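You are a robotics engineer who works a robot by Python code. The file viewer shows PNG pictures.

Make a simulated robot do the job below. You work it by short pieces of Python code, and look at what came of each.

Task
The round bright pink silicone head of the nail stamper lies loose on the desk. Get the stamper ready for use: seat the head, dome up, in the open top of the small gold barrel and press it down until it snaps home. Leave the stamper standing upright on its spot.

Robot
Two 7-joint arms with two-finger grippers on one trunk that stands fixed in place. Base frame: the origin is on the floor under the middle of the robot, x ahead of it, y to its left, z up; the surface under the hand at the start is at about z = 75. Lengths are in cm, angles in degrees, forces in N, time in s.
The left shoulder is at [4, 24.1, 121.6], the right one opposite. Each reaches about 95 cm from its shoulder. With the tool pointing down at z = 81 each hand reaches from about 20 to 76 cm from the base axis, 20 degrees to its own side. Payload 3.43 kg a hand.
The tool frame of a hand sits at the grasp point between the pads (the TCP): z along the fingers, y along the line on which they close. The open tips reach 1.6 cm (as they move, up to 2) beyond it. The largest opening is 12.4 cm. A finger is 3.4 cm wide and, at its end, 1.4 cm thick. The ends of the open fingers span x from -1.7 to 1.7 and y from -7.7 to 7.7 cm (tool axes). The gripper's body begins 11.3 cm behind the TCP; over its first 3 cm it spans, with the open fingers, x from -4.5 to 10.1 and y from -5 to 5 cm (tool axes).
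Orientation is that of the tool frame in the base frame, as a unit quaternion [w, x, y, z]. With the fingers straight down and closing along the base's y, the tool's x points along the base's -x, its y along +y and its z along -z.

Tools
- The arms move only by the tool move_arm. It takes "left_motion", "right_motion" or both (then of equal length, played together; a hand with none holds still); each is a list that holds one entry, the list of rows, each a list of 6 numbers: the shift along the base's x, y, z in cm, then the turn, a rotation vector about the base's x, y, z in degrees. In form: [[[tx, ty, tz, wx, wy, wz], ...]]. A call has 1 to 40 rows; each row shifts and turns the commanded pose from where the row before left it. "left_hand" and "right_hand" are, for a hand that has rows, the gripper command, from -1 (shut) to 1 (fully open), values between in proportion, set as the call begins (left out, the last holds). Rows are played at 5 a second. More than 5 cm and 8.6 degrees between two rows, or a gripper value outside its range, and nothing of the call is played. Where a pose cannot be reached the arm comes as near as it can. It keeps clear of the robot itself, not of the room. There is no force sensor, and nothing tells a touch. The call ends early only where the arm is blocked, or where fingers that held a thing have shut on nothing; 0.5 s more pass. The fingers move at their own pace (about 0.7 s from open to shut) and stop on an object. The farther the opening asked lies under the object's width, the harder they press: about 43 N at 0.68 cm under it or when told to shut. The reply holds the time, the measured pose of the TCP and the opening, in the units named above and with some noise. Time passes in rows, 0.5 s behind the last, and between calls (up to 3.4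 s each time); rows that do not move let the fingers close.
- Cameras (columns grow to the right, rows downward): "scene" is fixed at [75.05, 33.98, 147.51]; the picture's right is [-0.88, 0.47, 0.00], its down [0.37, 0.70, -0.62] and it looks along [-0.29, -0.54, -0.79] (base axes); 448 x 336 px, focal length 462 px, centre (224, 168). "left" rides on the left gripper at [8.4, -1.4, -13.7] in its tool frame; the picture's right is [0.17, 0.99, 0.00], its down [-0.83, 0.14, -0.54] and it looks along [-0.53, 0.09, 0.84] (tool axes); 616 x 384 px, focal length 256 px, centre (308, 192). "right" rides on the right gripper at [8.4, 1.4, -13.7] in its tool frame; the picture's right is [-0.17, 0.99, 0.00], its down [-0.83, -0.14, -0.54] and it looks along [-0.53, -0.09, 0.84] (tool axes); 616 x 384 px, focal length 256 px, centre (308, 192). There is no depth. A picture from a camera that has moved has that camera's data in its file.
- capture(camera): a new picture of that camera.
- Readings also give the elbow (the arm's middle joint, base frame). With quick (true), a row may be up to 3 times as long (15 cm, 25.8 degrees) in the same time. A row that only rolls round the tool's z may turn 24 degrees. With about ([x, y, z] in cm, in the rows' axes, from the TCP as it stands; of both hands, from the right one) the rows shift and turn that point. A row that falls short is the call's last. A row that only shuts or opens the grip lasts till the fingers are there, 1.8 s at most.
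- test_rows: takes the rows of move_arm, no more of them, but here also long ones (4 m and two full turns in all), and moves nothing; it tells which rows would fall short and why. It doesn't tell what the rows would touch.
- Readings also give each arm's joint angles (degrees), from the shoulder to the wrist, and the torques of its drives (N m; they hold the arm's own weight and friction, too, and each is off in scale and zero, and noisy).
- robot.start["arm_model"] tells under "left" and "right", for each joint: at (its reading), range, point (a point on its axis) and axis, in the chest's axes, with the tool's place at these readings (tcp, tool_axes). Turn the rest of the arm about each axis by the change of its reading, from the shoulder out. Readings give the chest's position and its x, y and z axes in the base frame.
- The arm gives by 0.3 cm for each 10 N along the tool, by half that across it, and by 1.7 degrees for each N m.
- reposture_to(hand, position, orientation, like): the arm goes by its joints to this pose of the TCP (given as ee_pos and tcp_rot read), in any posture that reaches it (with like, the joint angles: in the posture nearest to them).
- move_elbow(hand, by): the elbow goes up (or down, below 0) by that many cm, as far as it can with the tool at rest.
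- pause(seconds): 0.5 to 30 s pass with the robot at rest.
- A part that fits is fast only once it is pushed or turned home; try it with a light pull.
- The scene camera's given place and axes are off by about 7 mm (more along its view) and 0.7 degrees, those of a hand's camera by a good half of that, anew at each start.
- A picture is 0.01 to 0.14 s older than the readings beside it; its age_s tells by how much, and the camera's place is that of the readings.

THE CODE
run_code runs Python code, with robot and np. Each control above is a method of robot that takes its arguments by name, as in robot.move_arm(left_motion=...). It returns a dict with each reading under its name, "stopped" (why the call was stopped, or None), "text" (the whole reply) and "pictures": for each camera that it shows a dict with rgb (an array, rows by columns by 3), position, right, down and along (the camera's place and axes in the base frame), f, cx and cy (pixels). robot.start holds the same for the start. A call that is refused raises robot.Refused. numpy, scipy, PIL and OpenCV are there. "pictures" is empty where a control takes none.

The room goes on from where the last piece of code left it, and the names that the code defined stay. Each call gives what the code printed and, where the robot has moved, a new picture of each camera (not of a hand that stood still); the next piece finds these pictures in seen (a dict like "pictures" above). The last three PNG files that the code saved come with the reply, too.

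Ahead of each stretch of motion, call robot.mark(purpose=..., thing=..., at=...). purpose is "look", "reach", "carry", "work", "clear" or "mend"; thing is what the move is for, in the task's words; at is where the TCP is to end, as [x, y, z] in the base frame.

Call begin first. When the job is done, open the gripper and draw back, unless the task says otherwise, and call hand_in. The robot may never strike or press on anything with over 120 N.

Request:
begin()

```text
The code runs in /workdir/runs/start0.
time: 0.0
left_ee_pos: [50.78, 11.41, 97.27]
left_tcp_rot: [0.0, 0.049, 0.999, 0.0]
left_gripper_width: 12.41
left_joint angles: [80.7, 32.3, -77.6, 102.8, 126.2, -122.6, 106.0]
left_joint torques: [19.41, 3.16, 12.91, 0.91, -0.11, -0.2, 0.27]
left_elbow: [36.45, 41.23, 116.93]
right_ee_pos: [45.37, -27.94, 96.14]
right_tcp_rot: [0.0, 0.05, 0.999, 0.001]
right_gripper_width: 12.42
right_joint angles: [69.5, 58.0, -66.2, 117.9, 127.1, -124.9, 106.6]
right_joint torques: [17.54, 3.24, 8.3, -0.05, 0.32, -0.02, 0.23]
right_elbow: [24.7, -54.09, 115.18]
chest position: [0.0, 0.12, 121.46]
chest axes: [[1.0, 0.0, 0.0], [0.0, 1.0, 0.0], [0.0, 0.0, 1.0]]
at 0 s; pictures: scene, right, left
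```

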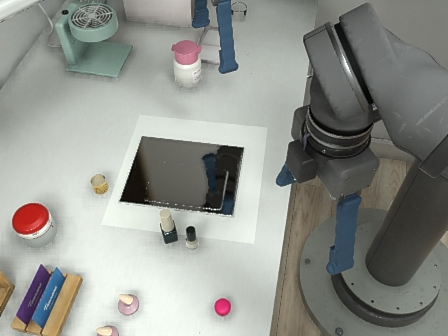

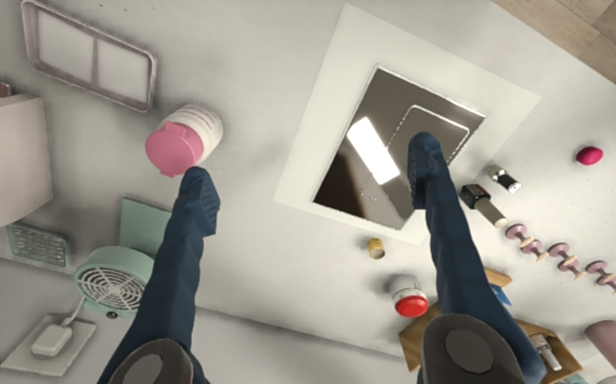

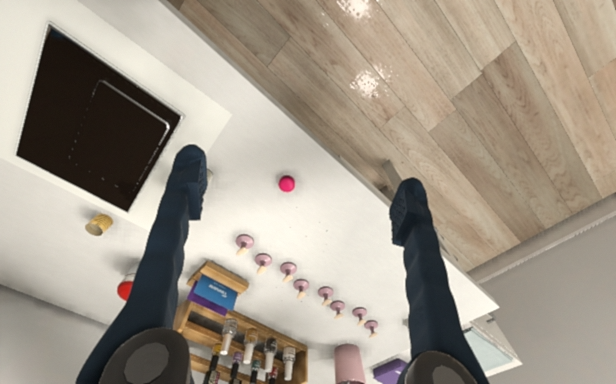

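```python
from PIL import Image
import cv2
S=robot.start
print(S.keys())
P=S['pictures']
for k,p in P.items():
    print(k,{a:(b if a!='rgb' else b.shape) for a,b in p.items()})
print(S['arm_model'])
def crop(p,c,r=25,s=10,name=None):
    im=Image.fromarray(p['rgb'].astype(np.uint8))
    x0,y0=int(c[0]-r),int(c[1]-r)
    o=im.crop((x0,y0,x0+2*r,y0+2*r)).resize((2*r*s,2*r*s),Image.BICUBIC)
    if name:o.save(name)
    return o
def mont(ims,name,n=3):
    w,h=ims[0].size
    m=Image.new('RGB',(w*n,h*((len(ims)+n-1)//n)))
    for i,a in enumerate(ims): m.paste(a,((i%n)*w,(i//n)*h))
    m.save(name)
mont([crop(P['scene'],(222,307),20),crop(P['left'],(287,184),20),crop(P['right'],(589,156),20),crop(P['scene'],(99,184),20),crop(P['left'],(98,224),20),crop(P['right'],(375,248),20)],'m.png')
Image.fromarray(P['scene']['rgb']).resize((1344,1008),Image.BICUBIC).save('s.png')
```

```text
dict_keys(['stopped', 'text', 'time', 'left_ee_pos', 'left_tcp_rot', 'left_gripper_width', 'left_joint angles', 'left_joint torques', 'left_elbow', 'right_ee_pos', 'right_tcp_rot', 'right_gripper_width', 'right_joint angles', 'right_joint torques', 'right_elbow', 'chest position', 'chest axes', 'pictures', 'arm_model'])
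scene {'position': array([ 75.05,  33.98, 147.51]), 'right': array([-0.8828,  0.4697,  0.    ]), 'down': array([ 0.37  ,  0.6955, -0.6159]), 'along': array([-0.2893, -0.5437, -0.7878]), 'f': 461.6, 'cx': 224.0, 'cy': 168.0, 'age_s': 0.02, 'rgb': (336, 448, 3)}
right {'position': array([ 37.17, -25.71, 109.95]), 'right': array([ 2.631e-01,  9.648e-01, -3.000e-04]), 'down': array([ 0.8125, -0.2215,  0.5392]), 'along': array([ 0.5201, -0.142 , -0.8421]), 'f': 256.1, 'cx': 308.0, 'cy': 192.0, 'age_s': 0.045, 'rgb': (384, 616, 3)}
left {'position': array([ 42.49,  10.87, 111.03]), 'right': array([-0.0688,  0.9976, -0.002 ]), 'down': array([0.8399, 0.059 , 0.5395]), 'along': array([ 0.5384,  0.0354, -0.842 ]), 'f': 256.1, 'cx': 308.0, 'cy': 192.0, 'age_s': 0.021, 'rgb': (384, 616, 3)}
{'left': {'at': [80.66, 32.3, -77.63, 102.81, 126.24, -122.57, 105.97], 'range': [[-66.0, 170.0], [-23.0, 147.0], [-147.0, 147.0], [2.0, 144.0], [-164.0, 164.0], [-164.0, 164.0], [-172.0, 172.0]], 'point': [[4.0, 16.83, 0.0], [4.0, 24.12, 0.0], [13.16, 30.0, -1.51], [36.27, 41.12, -4.63], [42.93, 32.34, -3.32], [50.87, 11.45, 0.16], [50.87, 11.45, -5.34]], 'axis': [[0.0, -1.0, 0.0], [0.1623, 0.0, 0.9867], [-0.834, -0.5344, 0.1372], [-0.0455, -0.1811, -0.9824], [-0.3512, 0.9236, -0.154], [-0.8055, 0.3186, 0.4997], [-0.0005, 0.0003, 1.0]], 'slides': [False, False, False, False, False, False, False], 'tcp': [50.88, 11.44, -24.34], 'tool_axes': [[-0.9952, 0.0976, -0.0006], [0.0976, 0.9952, -0.0002], [0.0005, -0.0003, -1.0]]}, 'right': {'at': [69.45, 58.0, -66.22, 117.91, 127.1, -124.95, 106.58], 'range': [[-66.0, 170.0], [-23.0, 147.0], [-147.0, 147.0], [2.0, 144.0], [-164.0, 164.0], [-164.0, 164.0], [-172.0, 172.0]], 'point': [[4.0, -16.84, 0.0], [4.0, -24.13, 0.0], [9.45, -33.44, -2.04], [24.89, -53.67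, -6.49], [33.22, -46.51, -4.93], [45.33, -27.84, -0.86], [45.33, -27.83, -6.36]], 'axis': [[0.0, -1.0, 0.0], [-0.351, 0.0, -0.9364], [0.4963, -0.848, -0.186], [0.001, -0.2137, 0.9769], [0.5349, 0.8255, 0.18], [0.8506, 0.1637, -0.4997], [0.0004, 0.0005, -1.0]], 'slides': [False, False, False, False, False, False, False], 'tcp': [45.34, -27.82, -25.36], 'tool_axes': [[-0.9951, 0.0993, -0.0004], [0.0993, 0.9951, 0.0006], [0.0004, 0.0005, -1.0]]}}
at 0 s; pictures: m.png, s.png
```

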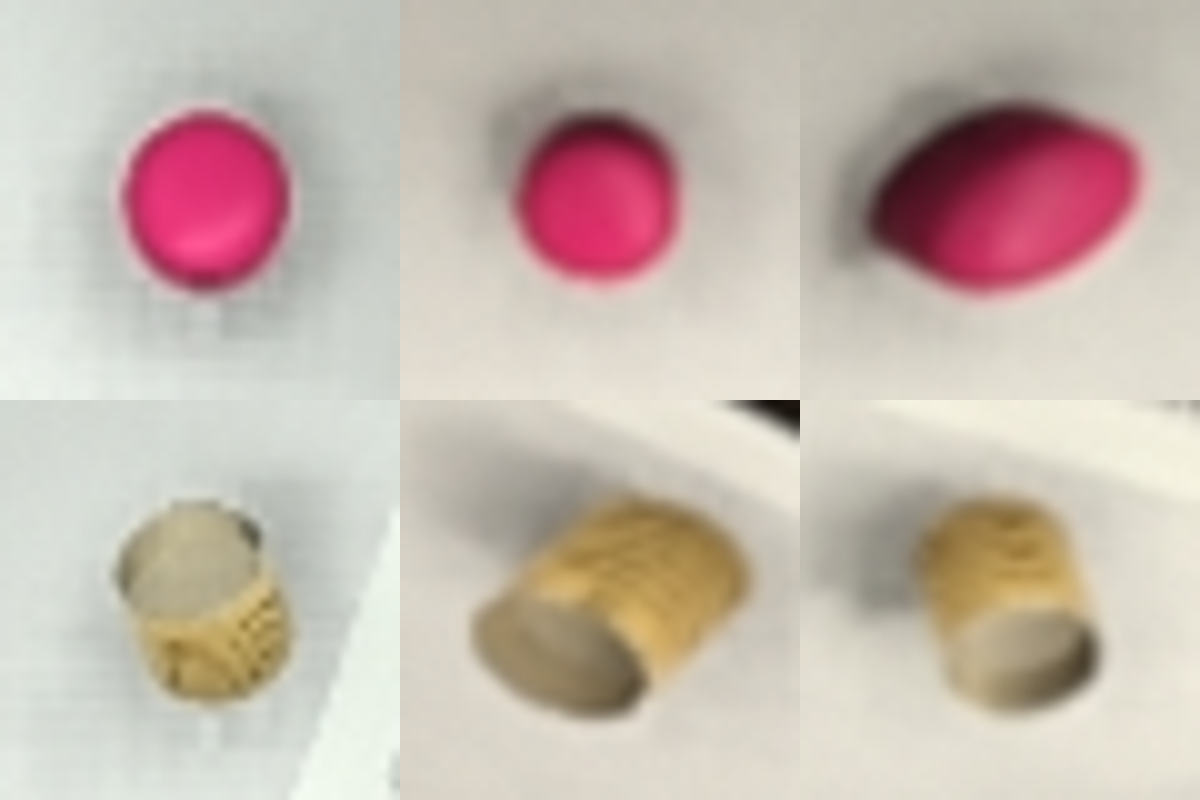

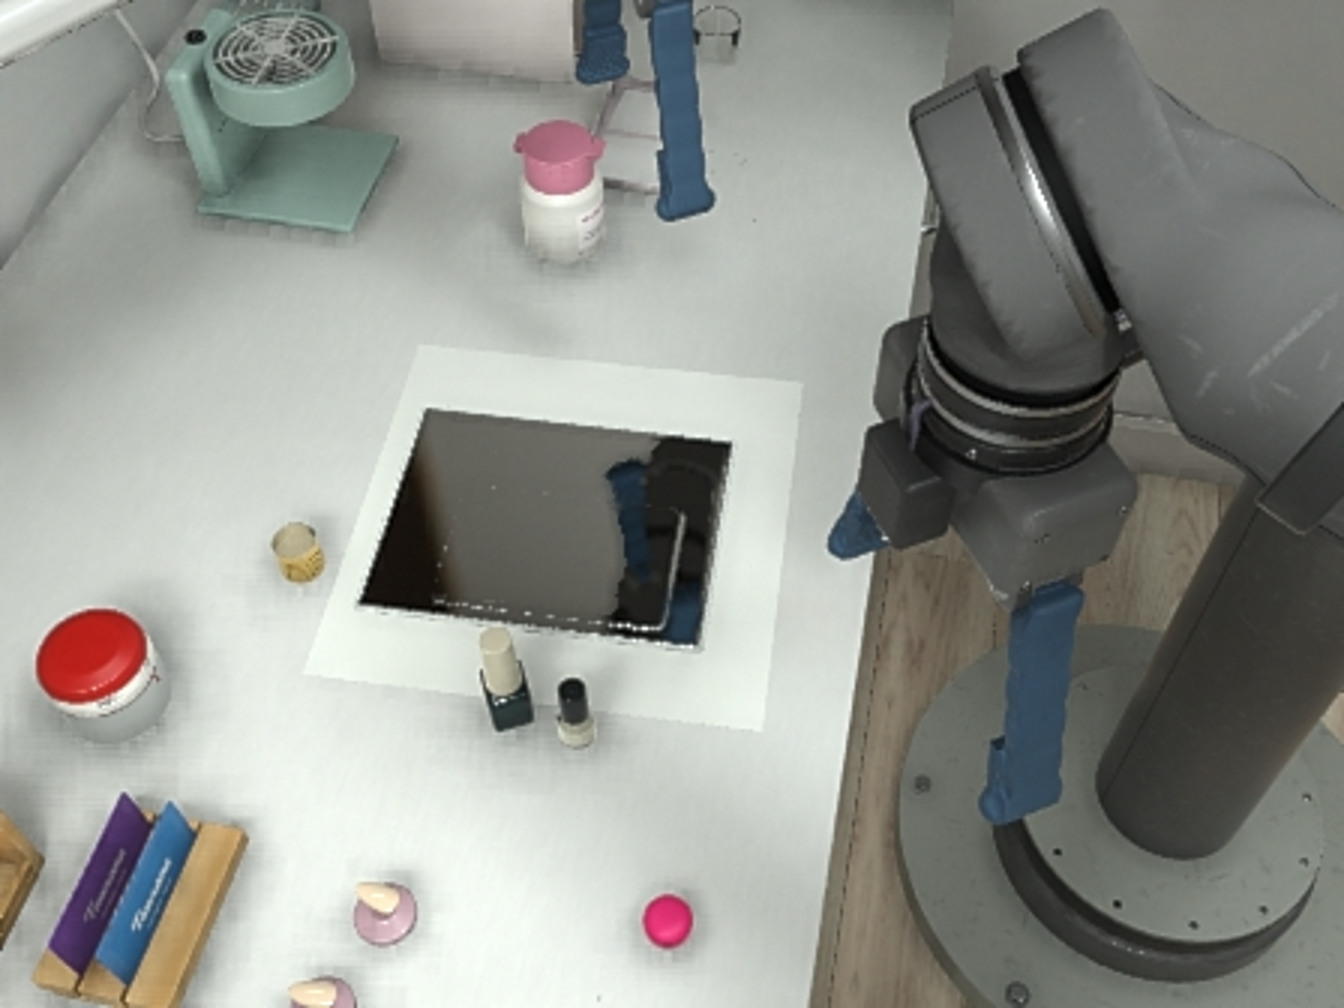

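```python
def ray(p,uv):
    d=p['along']+p['right']*(uv[0]-p['cx'])/p['f']+p['down']*(uv[1]-p['cy'])/p['f']
    return np.array(p['position']),d/np.linalg.norm(d)
def tri(obs):
    A=np.zeros((3,3));b=np.zeros(3)
    R=[ray(p,uv) for p,uv in obs]
    for o,d in R:
        M=np.eye(3)-np.outer(d,d);A+=M;b+=M@o
    x=np.linalg.solve(A,b)
    return x,[np.linalg.norm(np.cross(x-o,d)) for o,d in R]
def onz(p,uv,z):
    o,d=ray(p,uv);return o+d*(z-o[2])/d[2]
def proj(p,X):
    v=np.atleast_2d(X)-p['position'];z=v@p['along']
    return np.stack([p['cx']+p['f']*(v@p['right'])/z,p['cy']+p['f']*(v@p['down'])/z],-1)
np.set_printoptions(precision=3,suppress=True)
H=[(P['scene'],(222.6,307.0)),(P['left'],(286.9,183.7)),(P['right'],(589.5,155.8))]
B=[(P['scene'],(98.0,180.1)),(P['left'],(94.0,229.6)),(P['right'],(377.2,254.1))]
for O in (H,B):
    print(tri(O))
    for i in range(3): print('  ',tri(O[:i]+O[i+1:]))
h=tri(H)[0];b=tri(B)[0]
print(16.6*((h-P['scene']['position'])@P['scene']['along'])/461.6, 16.3*((h-P['left']['position'])@P['left']['along'])/256.1)
print(15*((b-P['scene']['position'])@P['scene']['along'])/461.6)
for n,uv in dict(pol1=(170,237),pol2=(192,244),jar=(37,230),stand=(128,304),c1=(101,224),c2=(254,243),c3=(267,127),c4=(140,115),edge1=(270,335),edge2=(300,130)).items():
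    print(n,onz(P['scene'],uv,75))
Image.fromarray(P['left']['rgb']).resize((1848,1152),Image.BICUBIC).save('l.png')
Image.fromarray(P['right']['rgb']).resize((1848,1152),Image.BICUBIC).save('r.png')
```

```text
(array([62.621,  9.143, 76.588]), [np.float64(0.5014020138107402), np.float64(0.5428626622867597), np.float64(0.26400974391152954)])
   (array([62.839,  8.966, 76.547]), [np.float64(0.3376536118741816), np.float64(0.33765361187417436)])
   (array([62.427,  9.258, 76.253]), [np.float64(0.2504122567413276), np.float64(0.25041225674132445)])
   (array([62.542,  9.354, 77.345]), [np.float64(0.42688857767296845), np.float64(0.42688857767296806)])
(array([ 72.153, -22.431,  78.672]), [np.float64(0.541507229059305), np.float64(0.6835487672216031), np.float64(0.46281664221537755)])
   (array([ 72.943, -22.823,  78.211]), [np.float64(0.4094325344600106), np.float64(0.4094325344600185)])
   (array([ 71.881, -22.626,  78.311]), [np.float64(0.31078989727411843), np.float64(0.31078989727412204)])
   (array([ 71.774, -21.131,  79.971]), [np.float64(0.15431839339454062), np.float64(0.1543183933945376)])
2.6242030458722927 2.5316970037704034
2.786148136225219
pol1 [64.277 -6.787 75.   ]
pol2 [61.417 -3.673 75.   ]
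jar [ 84.881 -19.376  75.   ]
stand [75.298  1.328 75.   ]
c1 [ 74.278 -15.156  75.   ]
c2 [51.648  1.299 75.   ]
c3 [ 35.051 -21.579  75.   ]
c4 [ 57.745 -37.716  75.   ]
edge1 [57.586 16.382 75.   ]
edge2 [ 29.296 -17.53   75.   ]
at 0 s; pictures: l.png, r.png
```

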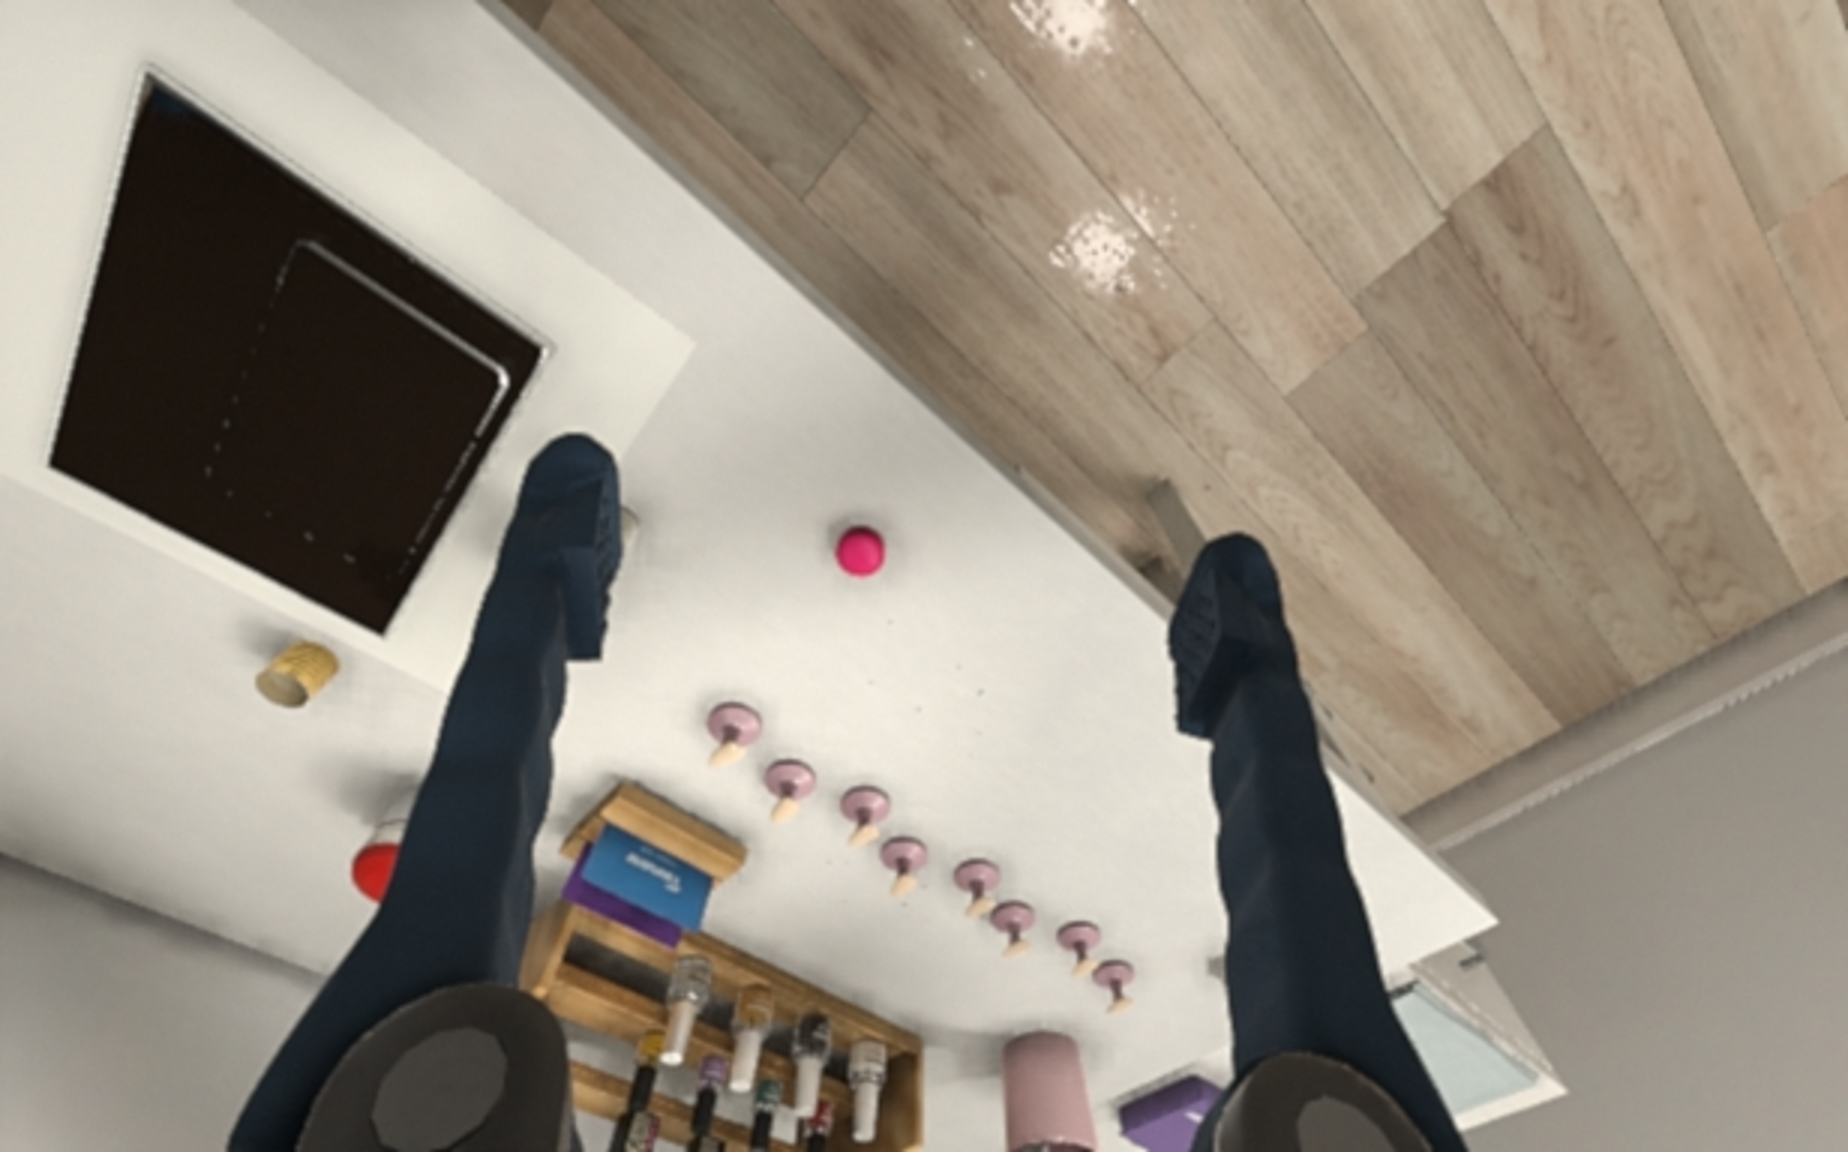

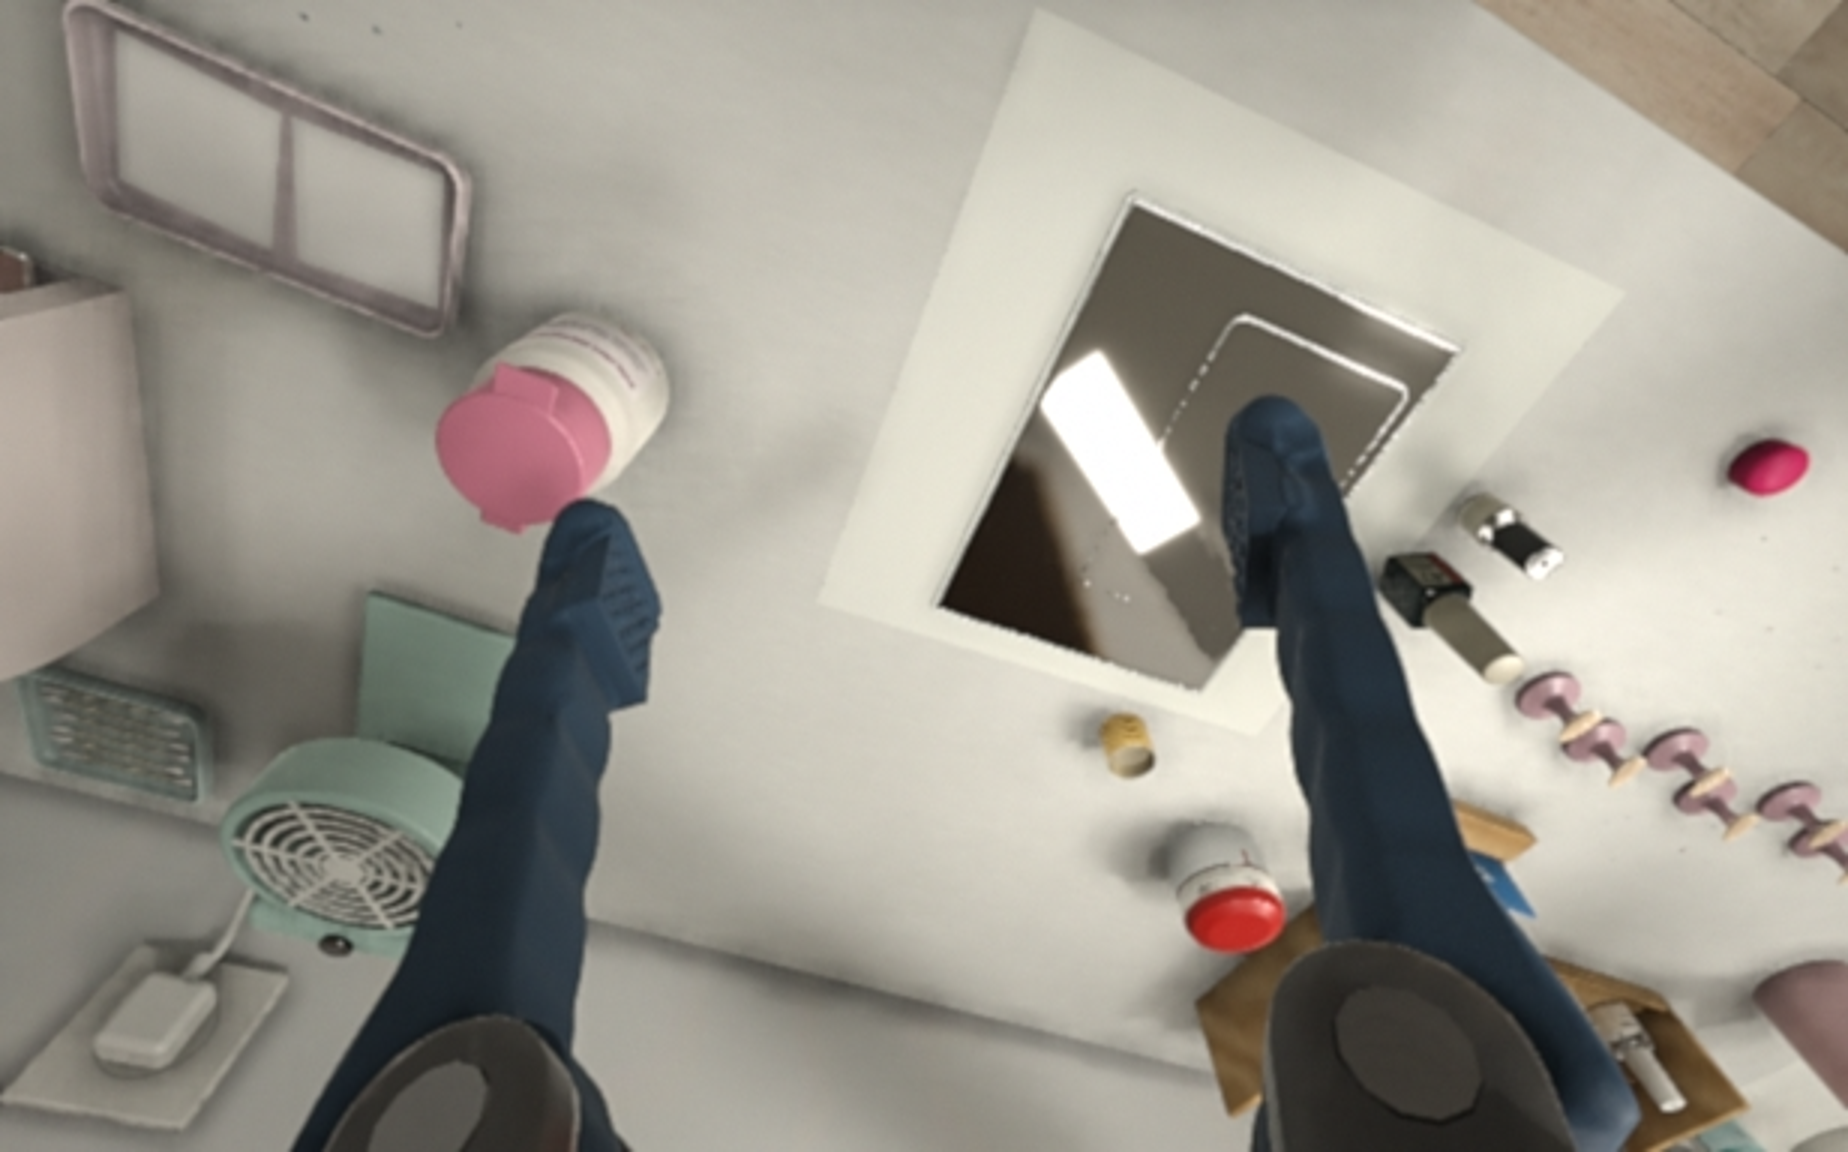

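```python
from scipy.spatial.transform import Rotation as Ro
def q2R(q): return Ro.from_quat([q[1],q[2],q[3],q[0]])
R0=Ro.from_matrix(np.diag([-1.,1,-1]))
def ori(yaw,lean): # lean>0: fingers point outward
    return Ro.from_euler('z',yaw,degrees=True)*Ro.from_euler('y',-lean,degrees=True)*R0
def row(p0,r0,p1,r1): return list(np.array(p1,float)-p0)+list((r1*r0.inv()).as_rotvec(degrees=True))
p0=np.array(S['right_ee_pos']);r0=q2R(S['right_tcp_rot'])
for lean in (0,10,20):
    W=[(p0,r0),(np.array([62.6,9.1,86]),ori(28,lean)),(np.array([62.6,9.1,77.3]),ori(28,lean)),(np.array([62.6,9.1,89]),ori(28,lean)),(np.array([72.3,-22.5,86]),ori(0,lean)),(np.array([72.3,-22.5,79]),ori(0,lean))]
    rows=[row(*W[i],*W[i+1]) for i in range(len(W)-1)]
    print(lean,robot.test_rows(right_motion=[rows])['text'])
```

```text
0 right hand would fall short: row 2, 5 (row 2: the arm would meet the other arm; short by 1.4 cm and 0.0 degrees; no clear posture reaches the last pose from here; it does with the tool turned by [0.0, -15.0, 0.0] degrees about the base axes)
10 right hand would fall short: row 1, 2, 3 (row 1: the arm would meet the other arm; short by 6.1 cm and 5.0 degrees; another posture of the arm reaches the last pose)
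20 right hand would fall short: row 1, 2, 3 (row 1: the arm would meet the other arm; short by 4.7 cm and 4.0 degrees; another posture of the arm reaches the last pose)
at 0 s; pictures: scene
```

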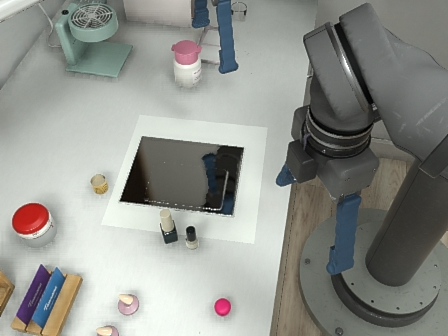

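```python
for lean in (3,6,9,12,15):
    W=[(p0,r0),(np.array([72.5,-22.5,88]),ori(0,lean)),(np.array([72.5,-22.5,82]),ori(0,lean)),(np.array([72.5,-22.5,80]),ori(0,lean)),(np.array([72.5,-22.5,78]),ori(0,lean))]
    rows=[row(*W[i],*W[i+1]) for i in range(len(W)-1)]
    print(lean,robot.test_rows(right_motion=[rows])['text'])
pts=dict(
 c2=dict(scene=(254,243),left=(231,115),right=(541,98)),
 c3=dict(scene=(267,127),right=(345,3)),
 c4=dict(scene=(140,115),right=(273,200)),
 c1=dict(scene=(101,224),right=(418,245)),
 m1=dict(scene=(119,201),left=(128,212),right=(401,230)),
 m2=dict(scene=(234,216),left=(184,116),right=(487,116)),
 m3=dict(scene=(244,147),left=(49,21),right=(377,65)),
 m4=dict(scene=(142,136),left=(16,155),right=(312,202)))
ims=[]
for n,d in pts.items():
    for c,uv in d.items(): ims.append(crop(P[c],uv,10,12)); print(len(ims),n,c,uv)
mont(ims,'m.png',7)
```

```text
3 every row is in reach
6 every row is in reach
9 every row is in reach
12 every row is in reach
15 every row is in reach
1 c2 scene (254, 243)
2 c2 left (231, 115)
3 c2 right (541, 98)
4 c3 scene (267, 127)
5 c3 right (345, 3)
6 c4 scene (140, 115)
7 c4 right (273, 200)
8 c1 scene (101, 224)
9 c1 right (418, 245)
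10 m1 scene (119, 201)
11 m1 left (128, 212)
12 m1 right (401, 230)
13 m2 scene (234, 216)
14 m2 left (184, 116)
15 m2 right (487, 116)
16 m3 scene (244, 147)
17 m3 left (49, 21)
18 m3 right (377, 65)
19 m4 scene (142, 136)
20 m4 left (16, 155)
21 m4 right (312, 202)
at 0 s; pictures: scene, m.png
```

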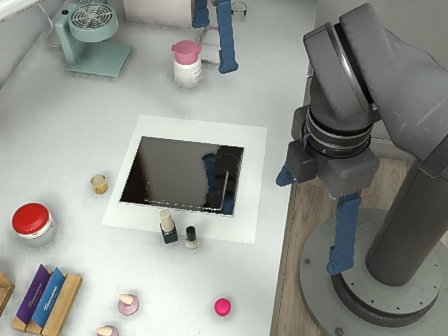

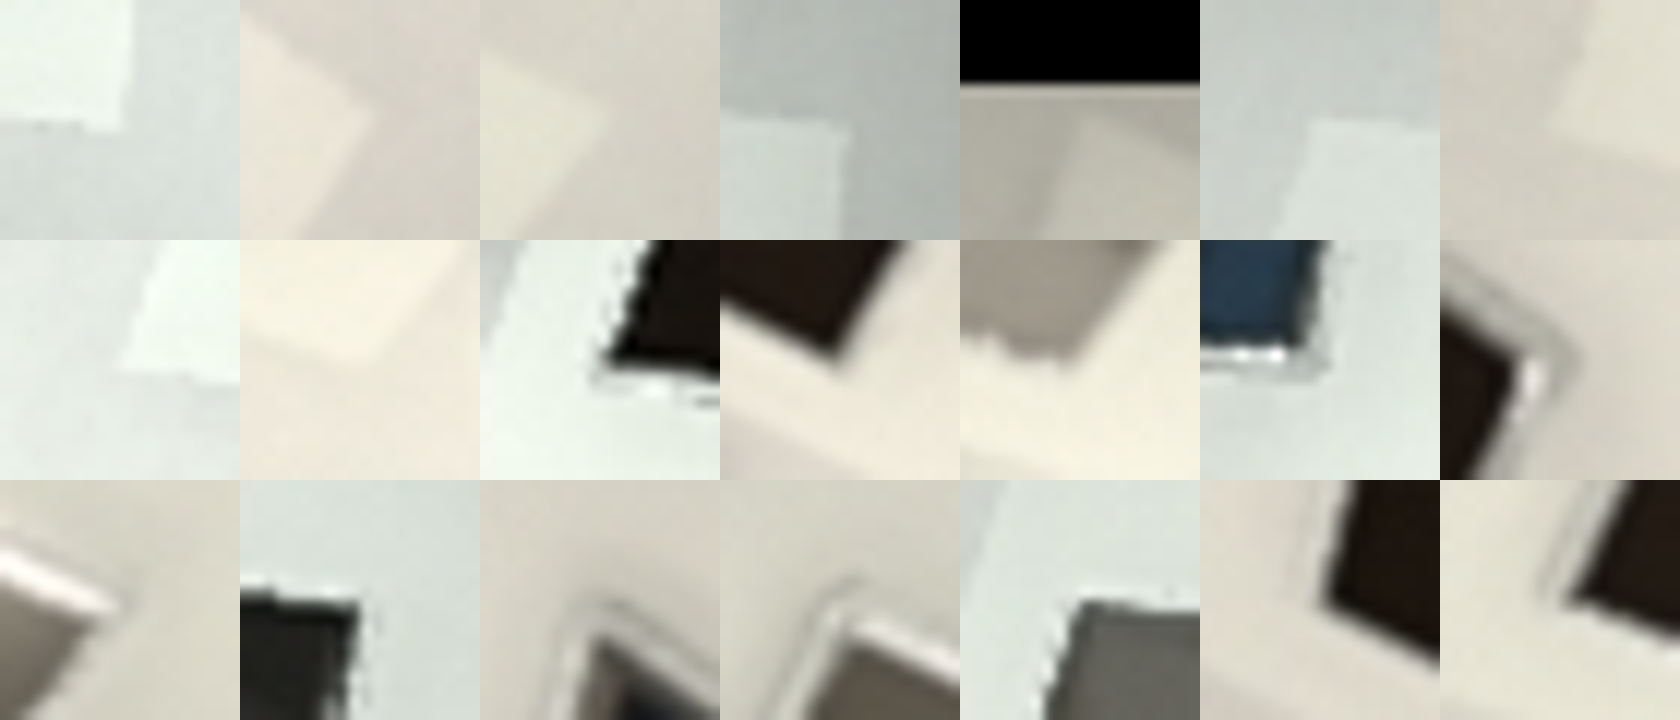

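```python
from scipy.optimize import least_squares
V={'s0':('scene',P['scene']),'l0':('left',P['left']),'r0':('right',P['right'])}
OBS=dict(
 c2=dict(s0=(254.1,244.1),l0=(232.4,114.4),r0=(542.2,97.2)),
 c3=dict(s0=(267.8,127.4),r0=(345.2,2.4)),
 c4=dict(s0=(139.3,114.8),r0=(271.8,200.8)),
 c1=dict(s0=(100.8,224.8),r0=(418.7,245.8)),
 m1=dict(s0=(119.2,201.3),l0=(127.8,212.4),r0=(400.2,230.7)),
 m2=dict(s0=(232.6,215.0),l0=(180.5,115.8),r0=(485.2,117.7)),
 m3=dict(s0=(244.1,147.2),l0=(48.8,23.5),r0=(377.7,67.9)),
 m4=dict(s0=(142.1,136.0),l0=(16.1,155.3),r0=(312.4,202.2)),
 H=dict(s0=(222.6,307.0),l0=(286.9,183.7),r0=(589.5,155.8)),
 B=dict(s0=(98.0,180.1),l0=(94.0,229.6),r0=(377.2,254.1)))
def corr(p,e):
    A=np.stack([p['right'],p['down'],p['along']],1)
    u,_,vt=np.linalg.svd(A);A=u@vt
    A2=A@Ro.from_rotvec(e[3:6],degrees=True).as_matrix()
    q=dict(p);q['position']=p['position']+A@e[:3];q['right'],q['down'],q['along']=A2.T
    return q
CI={'scene':0,'left':1,'right':2}
SIG=np.array([[.4,.4,.7,.45,.45,.45],[.25,.25,.35,.25,.25,.25],[.25,.25,.35,.25,.25,.25]])
def BA(verbose=True):
    names=list(OBS);vn=list(V)
    X0=np.array([tri([(V[v][1],uv) for v,uv in OBS[n].items()])[0] for n in names])
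    def un(x): return x[:18].reshape(3,6),x[18:20],x[20:20+3*len(names)].reshape(-1,3),x[20+3*len(names):].reshape(-1,6)
    def cams(E,D): return {v:corr(V[v][1],E[CI[V[v][0]]]+(D[i] if V[v][0]!='scene' else 0)) for i,v in enumerate(vn)}
    def f(x):
        E,z,X,D=un(x);C=cams(E,D)
        r=[(E/SIG).ravel(),(D/np.array([.04,.04,.04,.08,.08,.08])).ravel(),[(z[0]-75)/.5]]
        for n,Xn in zip(names,X):
            for v,uv in OBS[n].items(): r.append((proj(C[v],Xn)[0]-uv)/(.8 if n=='H' else .4))
            if n[0] in 'cd': r.append([(Xn[2]-z[0])/.02])
            if n[0]=='m': r.append([(Xn[2]-z[1])/.03])
        return np.concatenate(r)
    s=least_squares(f,np.concatenate([np.zeros(18),[75,75.3],X0.ravel(),np.zeros(6*len(vn))]))
    sd=np.sqrt(np.diag(np.linalg.inv(s.jac.T@s.jac)))
    E,z,X,D=un(s.x);sE,sz,sX,_=un(sd);C=cams(E,D)
    if verbose:
        print('cost',s.cost,len(s.fun)-len(s.x));print(E,sE,sep='\n');print('z',z,sz)
        for n,a,b_ in zip(names,X,sX): print(n,a,b_,{v:tuple(np.round(proj(C[v],a)[0]-uv,1).tolist()) for v,uv in OBS[n].items()})
    return E,z,dict(zip(names,X)),C
E,Z,X,C=BA()
print(tri([(C['s0'],(165,213)),(C['r0'],(501,223))]),tri([(C['s0'],(190.5,230)),(C['r0'],(515,188))]))
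```

```text
cost 12.127706114307463 31
[[-0.265 -0.174 -0.024 -0.166 -0.484 -0.047]
 [ 0.176 -0.296 -0.03   0.297 -0.054  0.231]
 [-0.009  0.186  0.197 -0.059 -0.153 -0.178]]
[[0.307 0.307 0.477 0.192 0.196 0.183]
 [0.204 0.193 0.237 0.182 0.189 0.176]
 [0.227 0.198 0.228 0.184 0.193 0.168]]
z [75.348 75.604] [0.305 0.301]
c2 [52.657  1.26  75.344] [0.218 0.196 0.305] {'s0': (0.3, -0.2), 'l0': (0.1, -0.3), 'r0': (0.1, 0.5)}
c3 [ 36.219 -21.452  75.35 ] [0.222 0.223 0.305] {'s0': (0.1, 0.2), 'r0': (-0.1, 0.0)}
c4 [ 58.948 -37.931  75.344] [0.268 0.318 0.305] {'s0': (0.2, -0.2), 'r0': (0.1, 0.2)}
c1 [ 75.365 -15.109  75.353] [0.319 0.233 0.305] {'s0': (-0.2, 0.2), 'r0': (-0.1, -0.4)}
m1 [ 70.635 -18.182  75.606] [0.295 0.231 0.302] {'s0': (0.1, 0.2), 'l0': (-0.1, 0.0), 'r0': (-0.1, 0.1)}
m2 [53.3   -5.758 75.609] [0.22  0.192 0.301] {'s0': (-0.4, -0.5), 'l0': (0.4, 0.2), 'r0': (-0.1, -0.4)}
m3 [ 43.53  -18.851  75.602] [0.213 0.214 0.301] {'s0': (-0.2, 0.2), 'l0': (-0.2, 0.2), 'r0': (0.1, -0.3)}
m4 [ 60.799 -31.533  75.6  ] [0.263 0.28  0.303] {'s0': (0.1, 0.1), 'l0': (-0.1, -0.2), 'r0': (0.1, 0.4)}
H [62.934  8.994 75.967] [0.263 0.225 0.328] {'s0': (0.3, 0.1), 'l0': (-0.1, 0.0), 'r0': (-0.1, 0.2)}
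B [ 72.713 -22.951  78.005] [0.305 0.248 0.297] {'s0': (-0.2, -0.1), 'l0': (-0.0, -0.1), 'r0': (0.1, -0.1)}
(array([65.238, -6.896, 83.357]), [np.float64(0.0422030229961096), np.float64(0.04220302299611383)]) (array([62.331, -3.724, 80.358]), [np.float64(0.02802300514406655), np.float64(0.028023005144064205)])
at 0 s; pictures: none, as the robot has not moved
```

```python
crop(P['scene'],(50,50),50,10,'a.png')
im=P['right']['rgb'].astype(float)
q=dict(P['right']);q['rgb']=(255*(im/255)**.6).astype(np.uint8)
crop(q,(395,150),95,6,'b.png')
im=P['left']['rgb'].astype(float)
q=dict(P['left']);q['rgb']=np.clip(im*4,0,255).astype(np.uint8)
crop(q,(100,115),100,5,'c.png')
for uv in [(366,117),(347,134),(381,184),(399,173)]:
    o,d=ray(C['r0'],uv);m=onz(C['r0'],uv,75.6);d[2]*=-1
    print(uv,[ (m+d*(z-75.6)/d[2]) for z in (110,120,130,260)], [proj(C['s0'],m+d*(z-75.6)/d[2])[0] for z in (110,120,130)])
print('wall',onz(C['r0'],(200,306),75.3),onz(C['r0'],(400,355),75.3),onz(C['l0'],(0,285),75.3),onz(C['s0'],(0,90),75.3))
for uv in [(0,22),(42,0)]:
    print([onz(C['s0'],uv,z) for z in (95,100,110,120)])
```

```text
(366, 117) [array([ 60.869, -16.369, 110.   ]), array([ 64.283, -14.997, 120.   ]), array([ 67.696, -13.626, 130.   ]), array([112.065,   4.204, 260.   ])] [array([145.904,  38.235]), array([109.407, -21.073]), array([  56.177, -107.572])]
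(347, 134) [array([ 64.208, -22.144, 110.   ]), array([ 68.107, -21.613, 120.   ]), array([ 72.006, -21.083, 130.   ]), array([122.694, -14.184, 260.   ])] [array([107.518,  22.412]), array([ 59.593, -39.529]), array([  -8.211, -127.161])]
(381, 184) [array([ 82.93 , -14.864, 110.   ]), array([ 89.555, -13.273, 120.   ]), array([ 96.18 , -11.682, 130.   ]), array([182.304,   8.997, 260.   ])] [array([-25.008, 100.059]), array([-141.005,   56.1  ]), array([-332.074,  -16.31 ])]
(399, 173) [array([ 80.435,  -9.152, 110.   ]), array([ 86.696,  -6.729, 120.   ]), array([ 92.958,  -4.307, 130.   ]), array([174.358,  27.183, 260.   ])] [array([  6.8  , 124.226]), array([-102.628,   88.262]), array([-292.904,   25.728])]
wall [ 81.97 -63.26  75.3 ] [115.803 -21.44   75.3  ] [ 92.42  -51.706  75.3  ] [ 84.379 -60.411  75.3  ]
[array([ 78.059, -54.348,  95.   ]), array([ 77.79, -45.98, 100.  ]), array([ 77.252, -29.243, 110.   ]), array([ 76.714, -12.506, 120.   ])]
[array([ 69.034, -57.988,  95.   ]), array([ 69.622, -49.274, 100.   ]), array([ 70.799, -31.845, 110.   ]), array([ 71.975, -14.417, 120.   ])]
at 0 s; pictures: a.png, b.png, c.png
```

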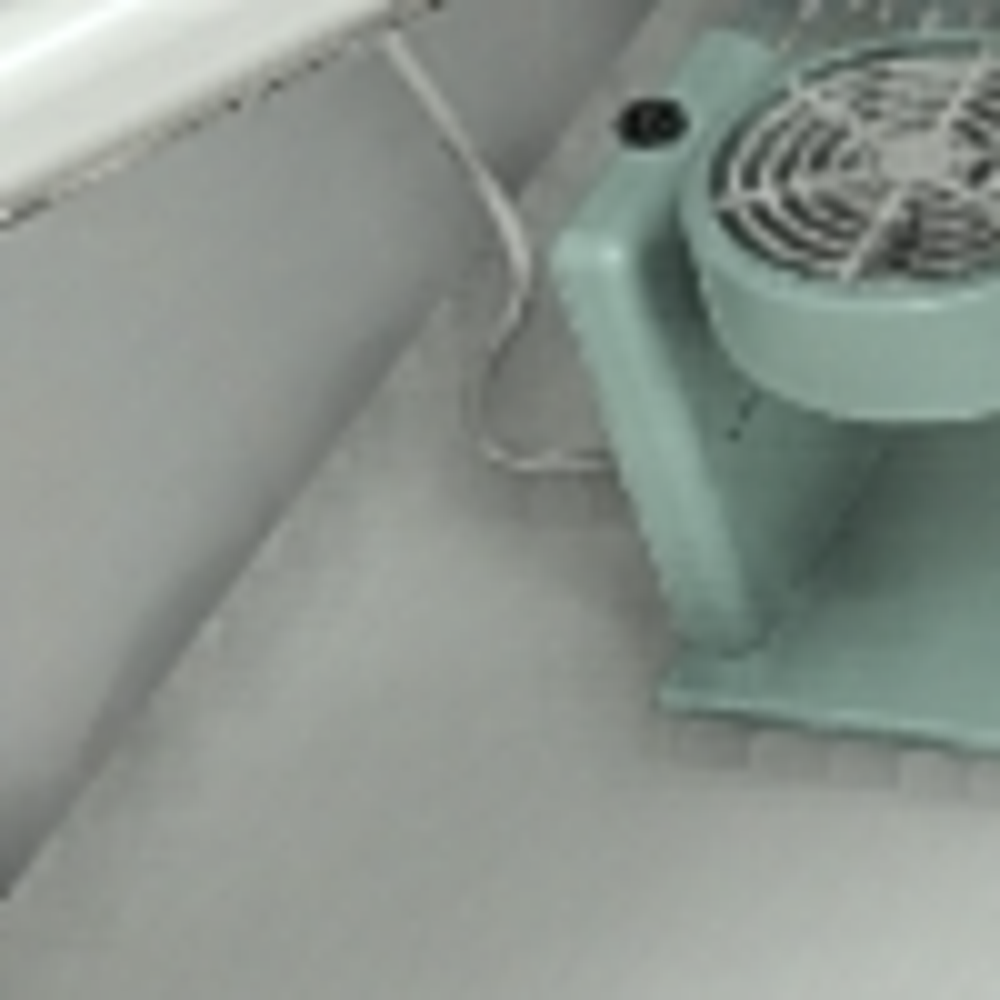

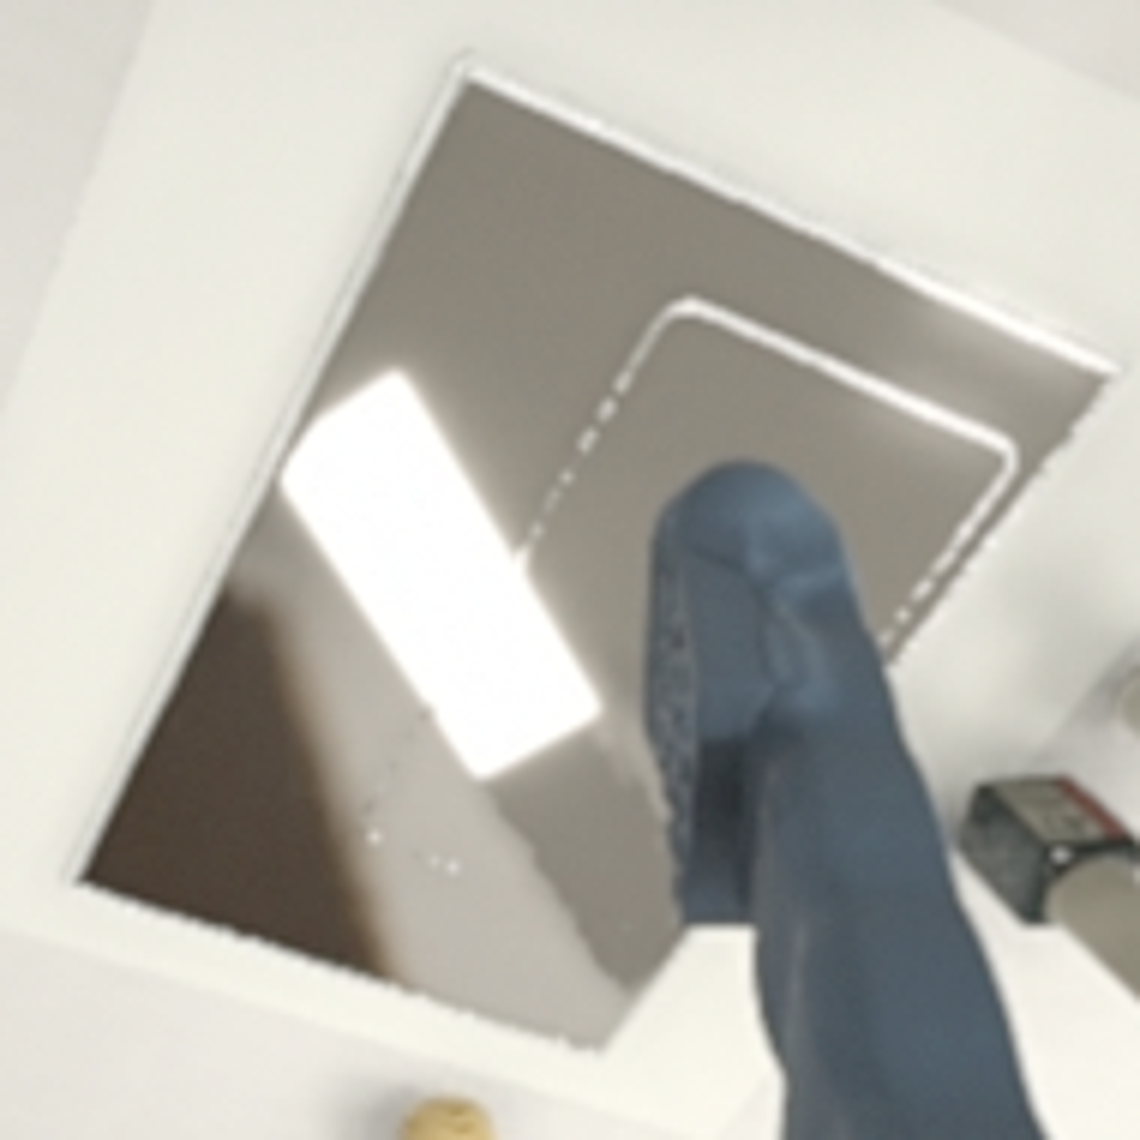

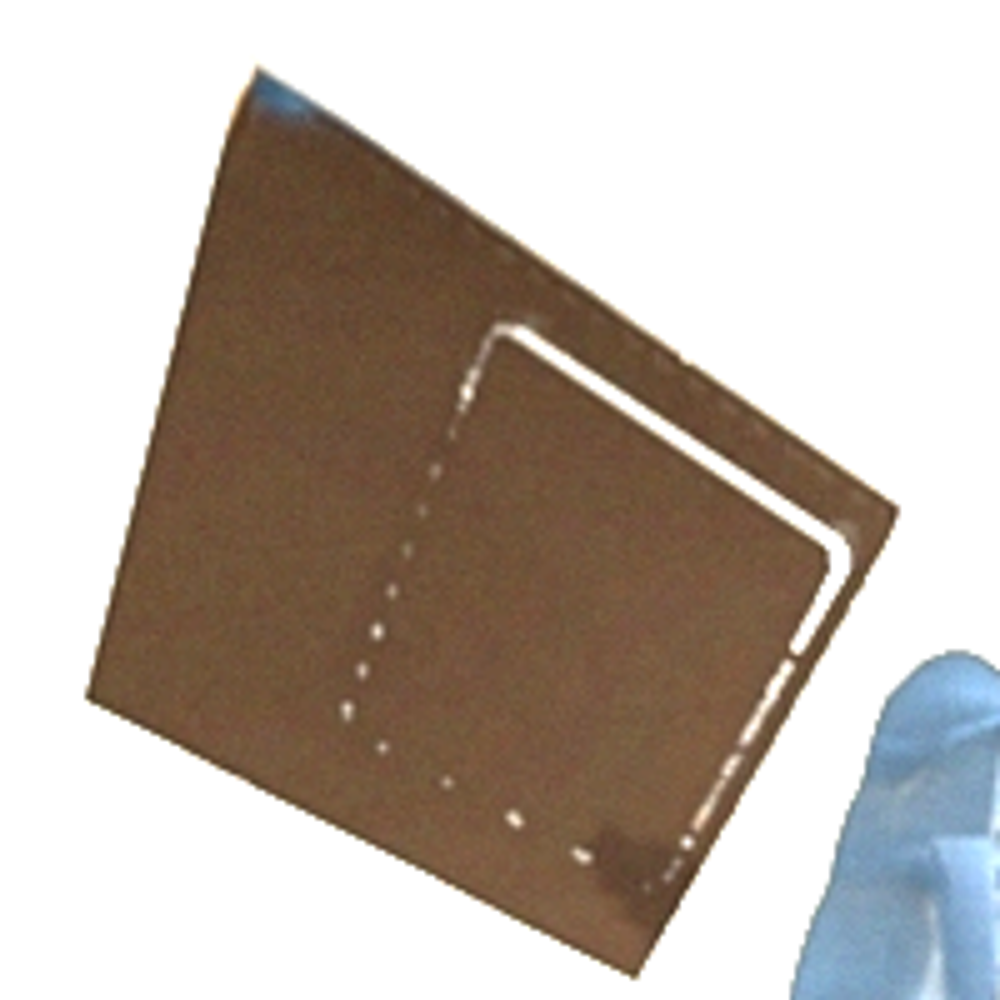

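```python
from scipy.interpolate import CubicSpline
from scipy.spatial.transform import Slerp
def path(ps,ra,rb,n):
    ps=np.array(ps,float)
    d=np.r_[0,np.cumsum(np.linalg.norm(np.diff(ps,axis=0),axis=1))];d/=d[-1]
    cs=CubicSpline(d,ps,bc_type='natural')
    t=np.linspace(0,1,n+1);s=t*t*(3-2*t)
    pp=cs(s);rr=Slerp([0,1],Ro.concatenate([ra,rb]))(s)
    return [[float(v) for v in row(pp[i],rr[i],pp[i+1],rr[i+1])] for i in range(n)]
LEAN=8
pl0=np.array(S['left_ee_pos']);rl0=q2R(S['left_tcp_rot'])
pA=np.array([62.1,8.6,83.5]);rA=ori(25,LEAN)
rr_=path([p0,[52,-11,89.5],pA],r0,rA,18)
rl_=path([pl0,pl0+[-5,23,0]],rl0,rl0,12)+[[0.]*6]*6
print(robot.test_rows(right_motion=[rr_],left_motion=[rl_])['text'])
W=[(pA,rA),(np.array([62.9,9,77.3]),rA),(np.array([66,4,84]),ori(22,LEAN)),(np.array([71.5,-6,84]),ori(13,LEAN)),(np.array([72.7,-23,83]),ori(0,LEAN)),(np.array([72.7,-23,78.5]),ori(0,LEAN))]
ex=[row(*W[i],*W[i+1]) for i in range(len(W)-1)]
print(robot.test_rows(right_motion=[rr_+ex],left_motion=[rl_+[[0.]*6]*len(ex)])['text'])
```

```text
every row is in reach
every row is in reach
at 0 s; pictures: scene
```

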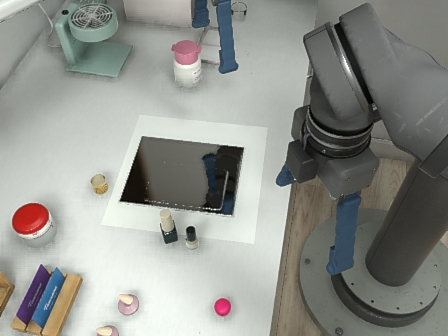

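```python
def g(w): return 2*w/12.4-1
def st(r): 
    print(r['stopped'],r['time'],r['right_ee_pos'],r['right_tcp_rot'],r['right_gripper_width'],r['right_joint angles'],r['right_joint torques'],r['right_elbow'])
robot.mark(purpose='reach',thing='pink silicone head',at=[62.9,9.0,77.6])
r=robot.move_arm(right_motion=[rr_],left_motion=[rl_],right_hand=g(5.0))
st(r);RA=r
cmd_p,cmd_r=pA.copy(),rA
```

```text
None 4.2 [62.23, 8.68, 83.59] [0.069, -0.217, 0.974, 0.015] 5.04 [64.7, -5.0, -67.1, 55.4, 84.6, -105.8, 62.1] [23.95, -3.9, 5.58, 3.55, 0.13, 0.17, 0.27] [37.45, -18.28, 107.39]
at 4 s; pictures: scene, right, left
```

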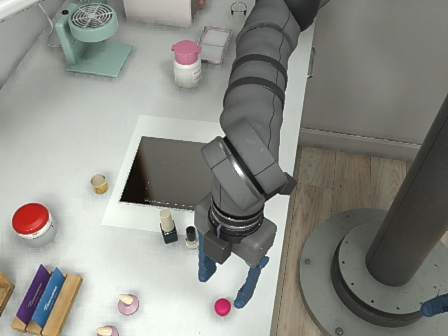

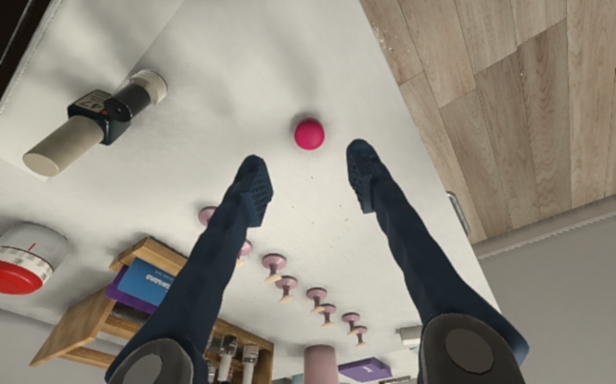

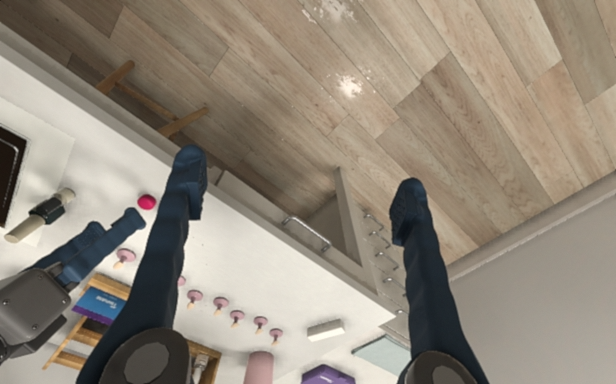

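```python
def avg(cam,n=8):
    rs=[robot.capture(camera=cam) for _ in range(n)]
    ps=[r['pictures'][cam] for r in rs]
    q=dict(ps[0])
    for k in ('position','right','down','along'): q[k]=np.mean([p[k] for p in ps],0)
    q['rgbf']=np.mean([p['rgb'].astype(float) for p in ps],0);q['rgb']=np.round(q['rgbf']).astype(np.uint8)
    if 'right_ee_pos' in rs[0]:
        q['tcp']=np.mean([r['right_ee_pos'] for r in rs],0);q['rot']=Ro.concatenate([q2R(r['right_tcp_rot']) for r in rs]).mean()
        q['tq']=np.mean([r['right_joint torques'] for r in rs],0)
        print(cam,q['tcp'],np.std([r['right_ee_pos'] for r in rs],0),rs[-1]['time'])
    return q
r1=avg('right',4)
print(np.std(r1['rgbf']-seen['right']['rgb']))
crop(r1,(309,134),25,20,'a.png')
crop(r1,(309,170),90,6,'b.png')
mont([crop(seen['left'],(147,202),20,15),crop(seen['scene'],(228,280),50,6)],'c.png',2)
```

```text
2.6708008636189993
at 4 s; pictures: a.png, b.png, c.png
```

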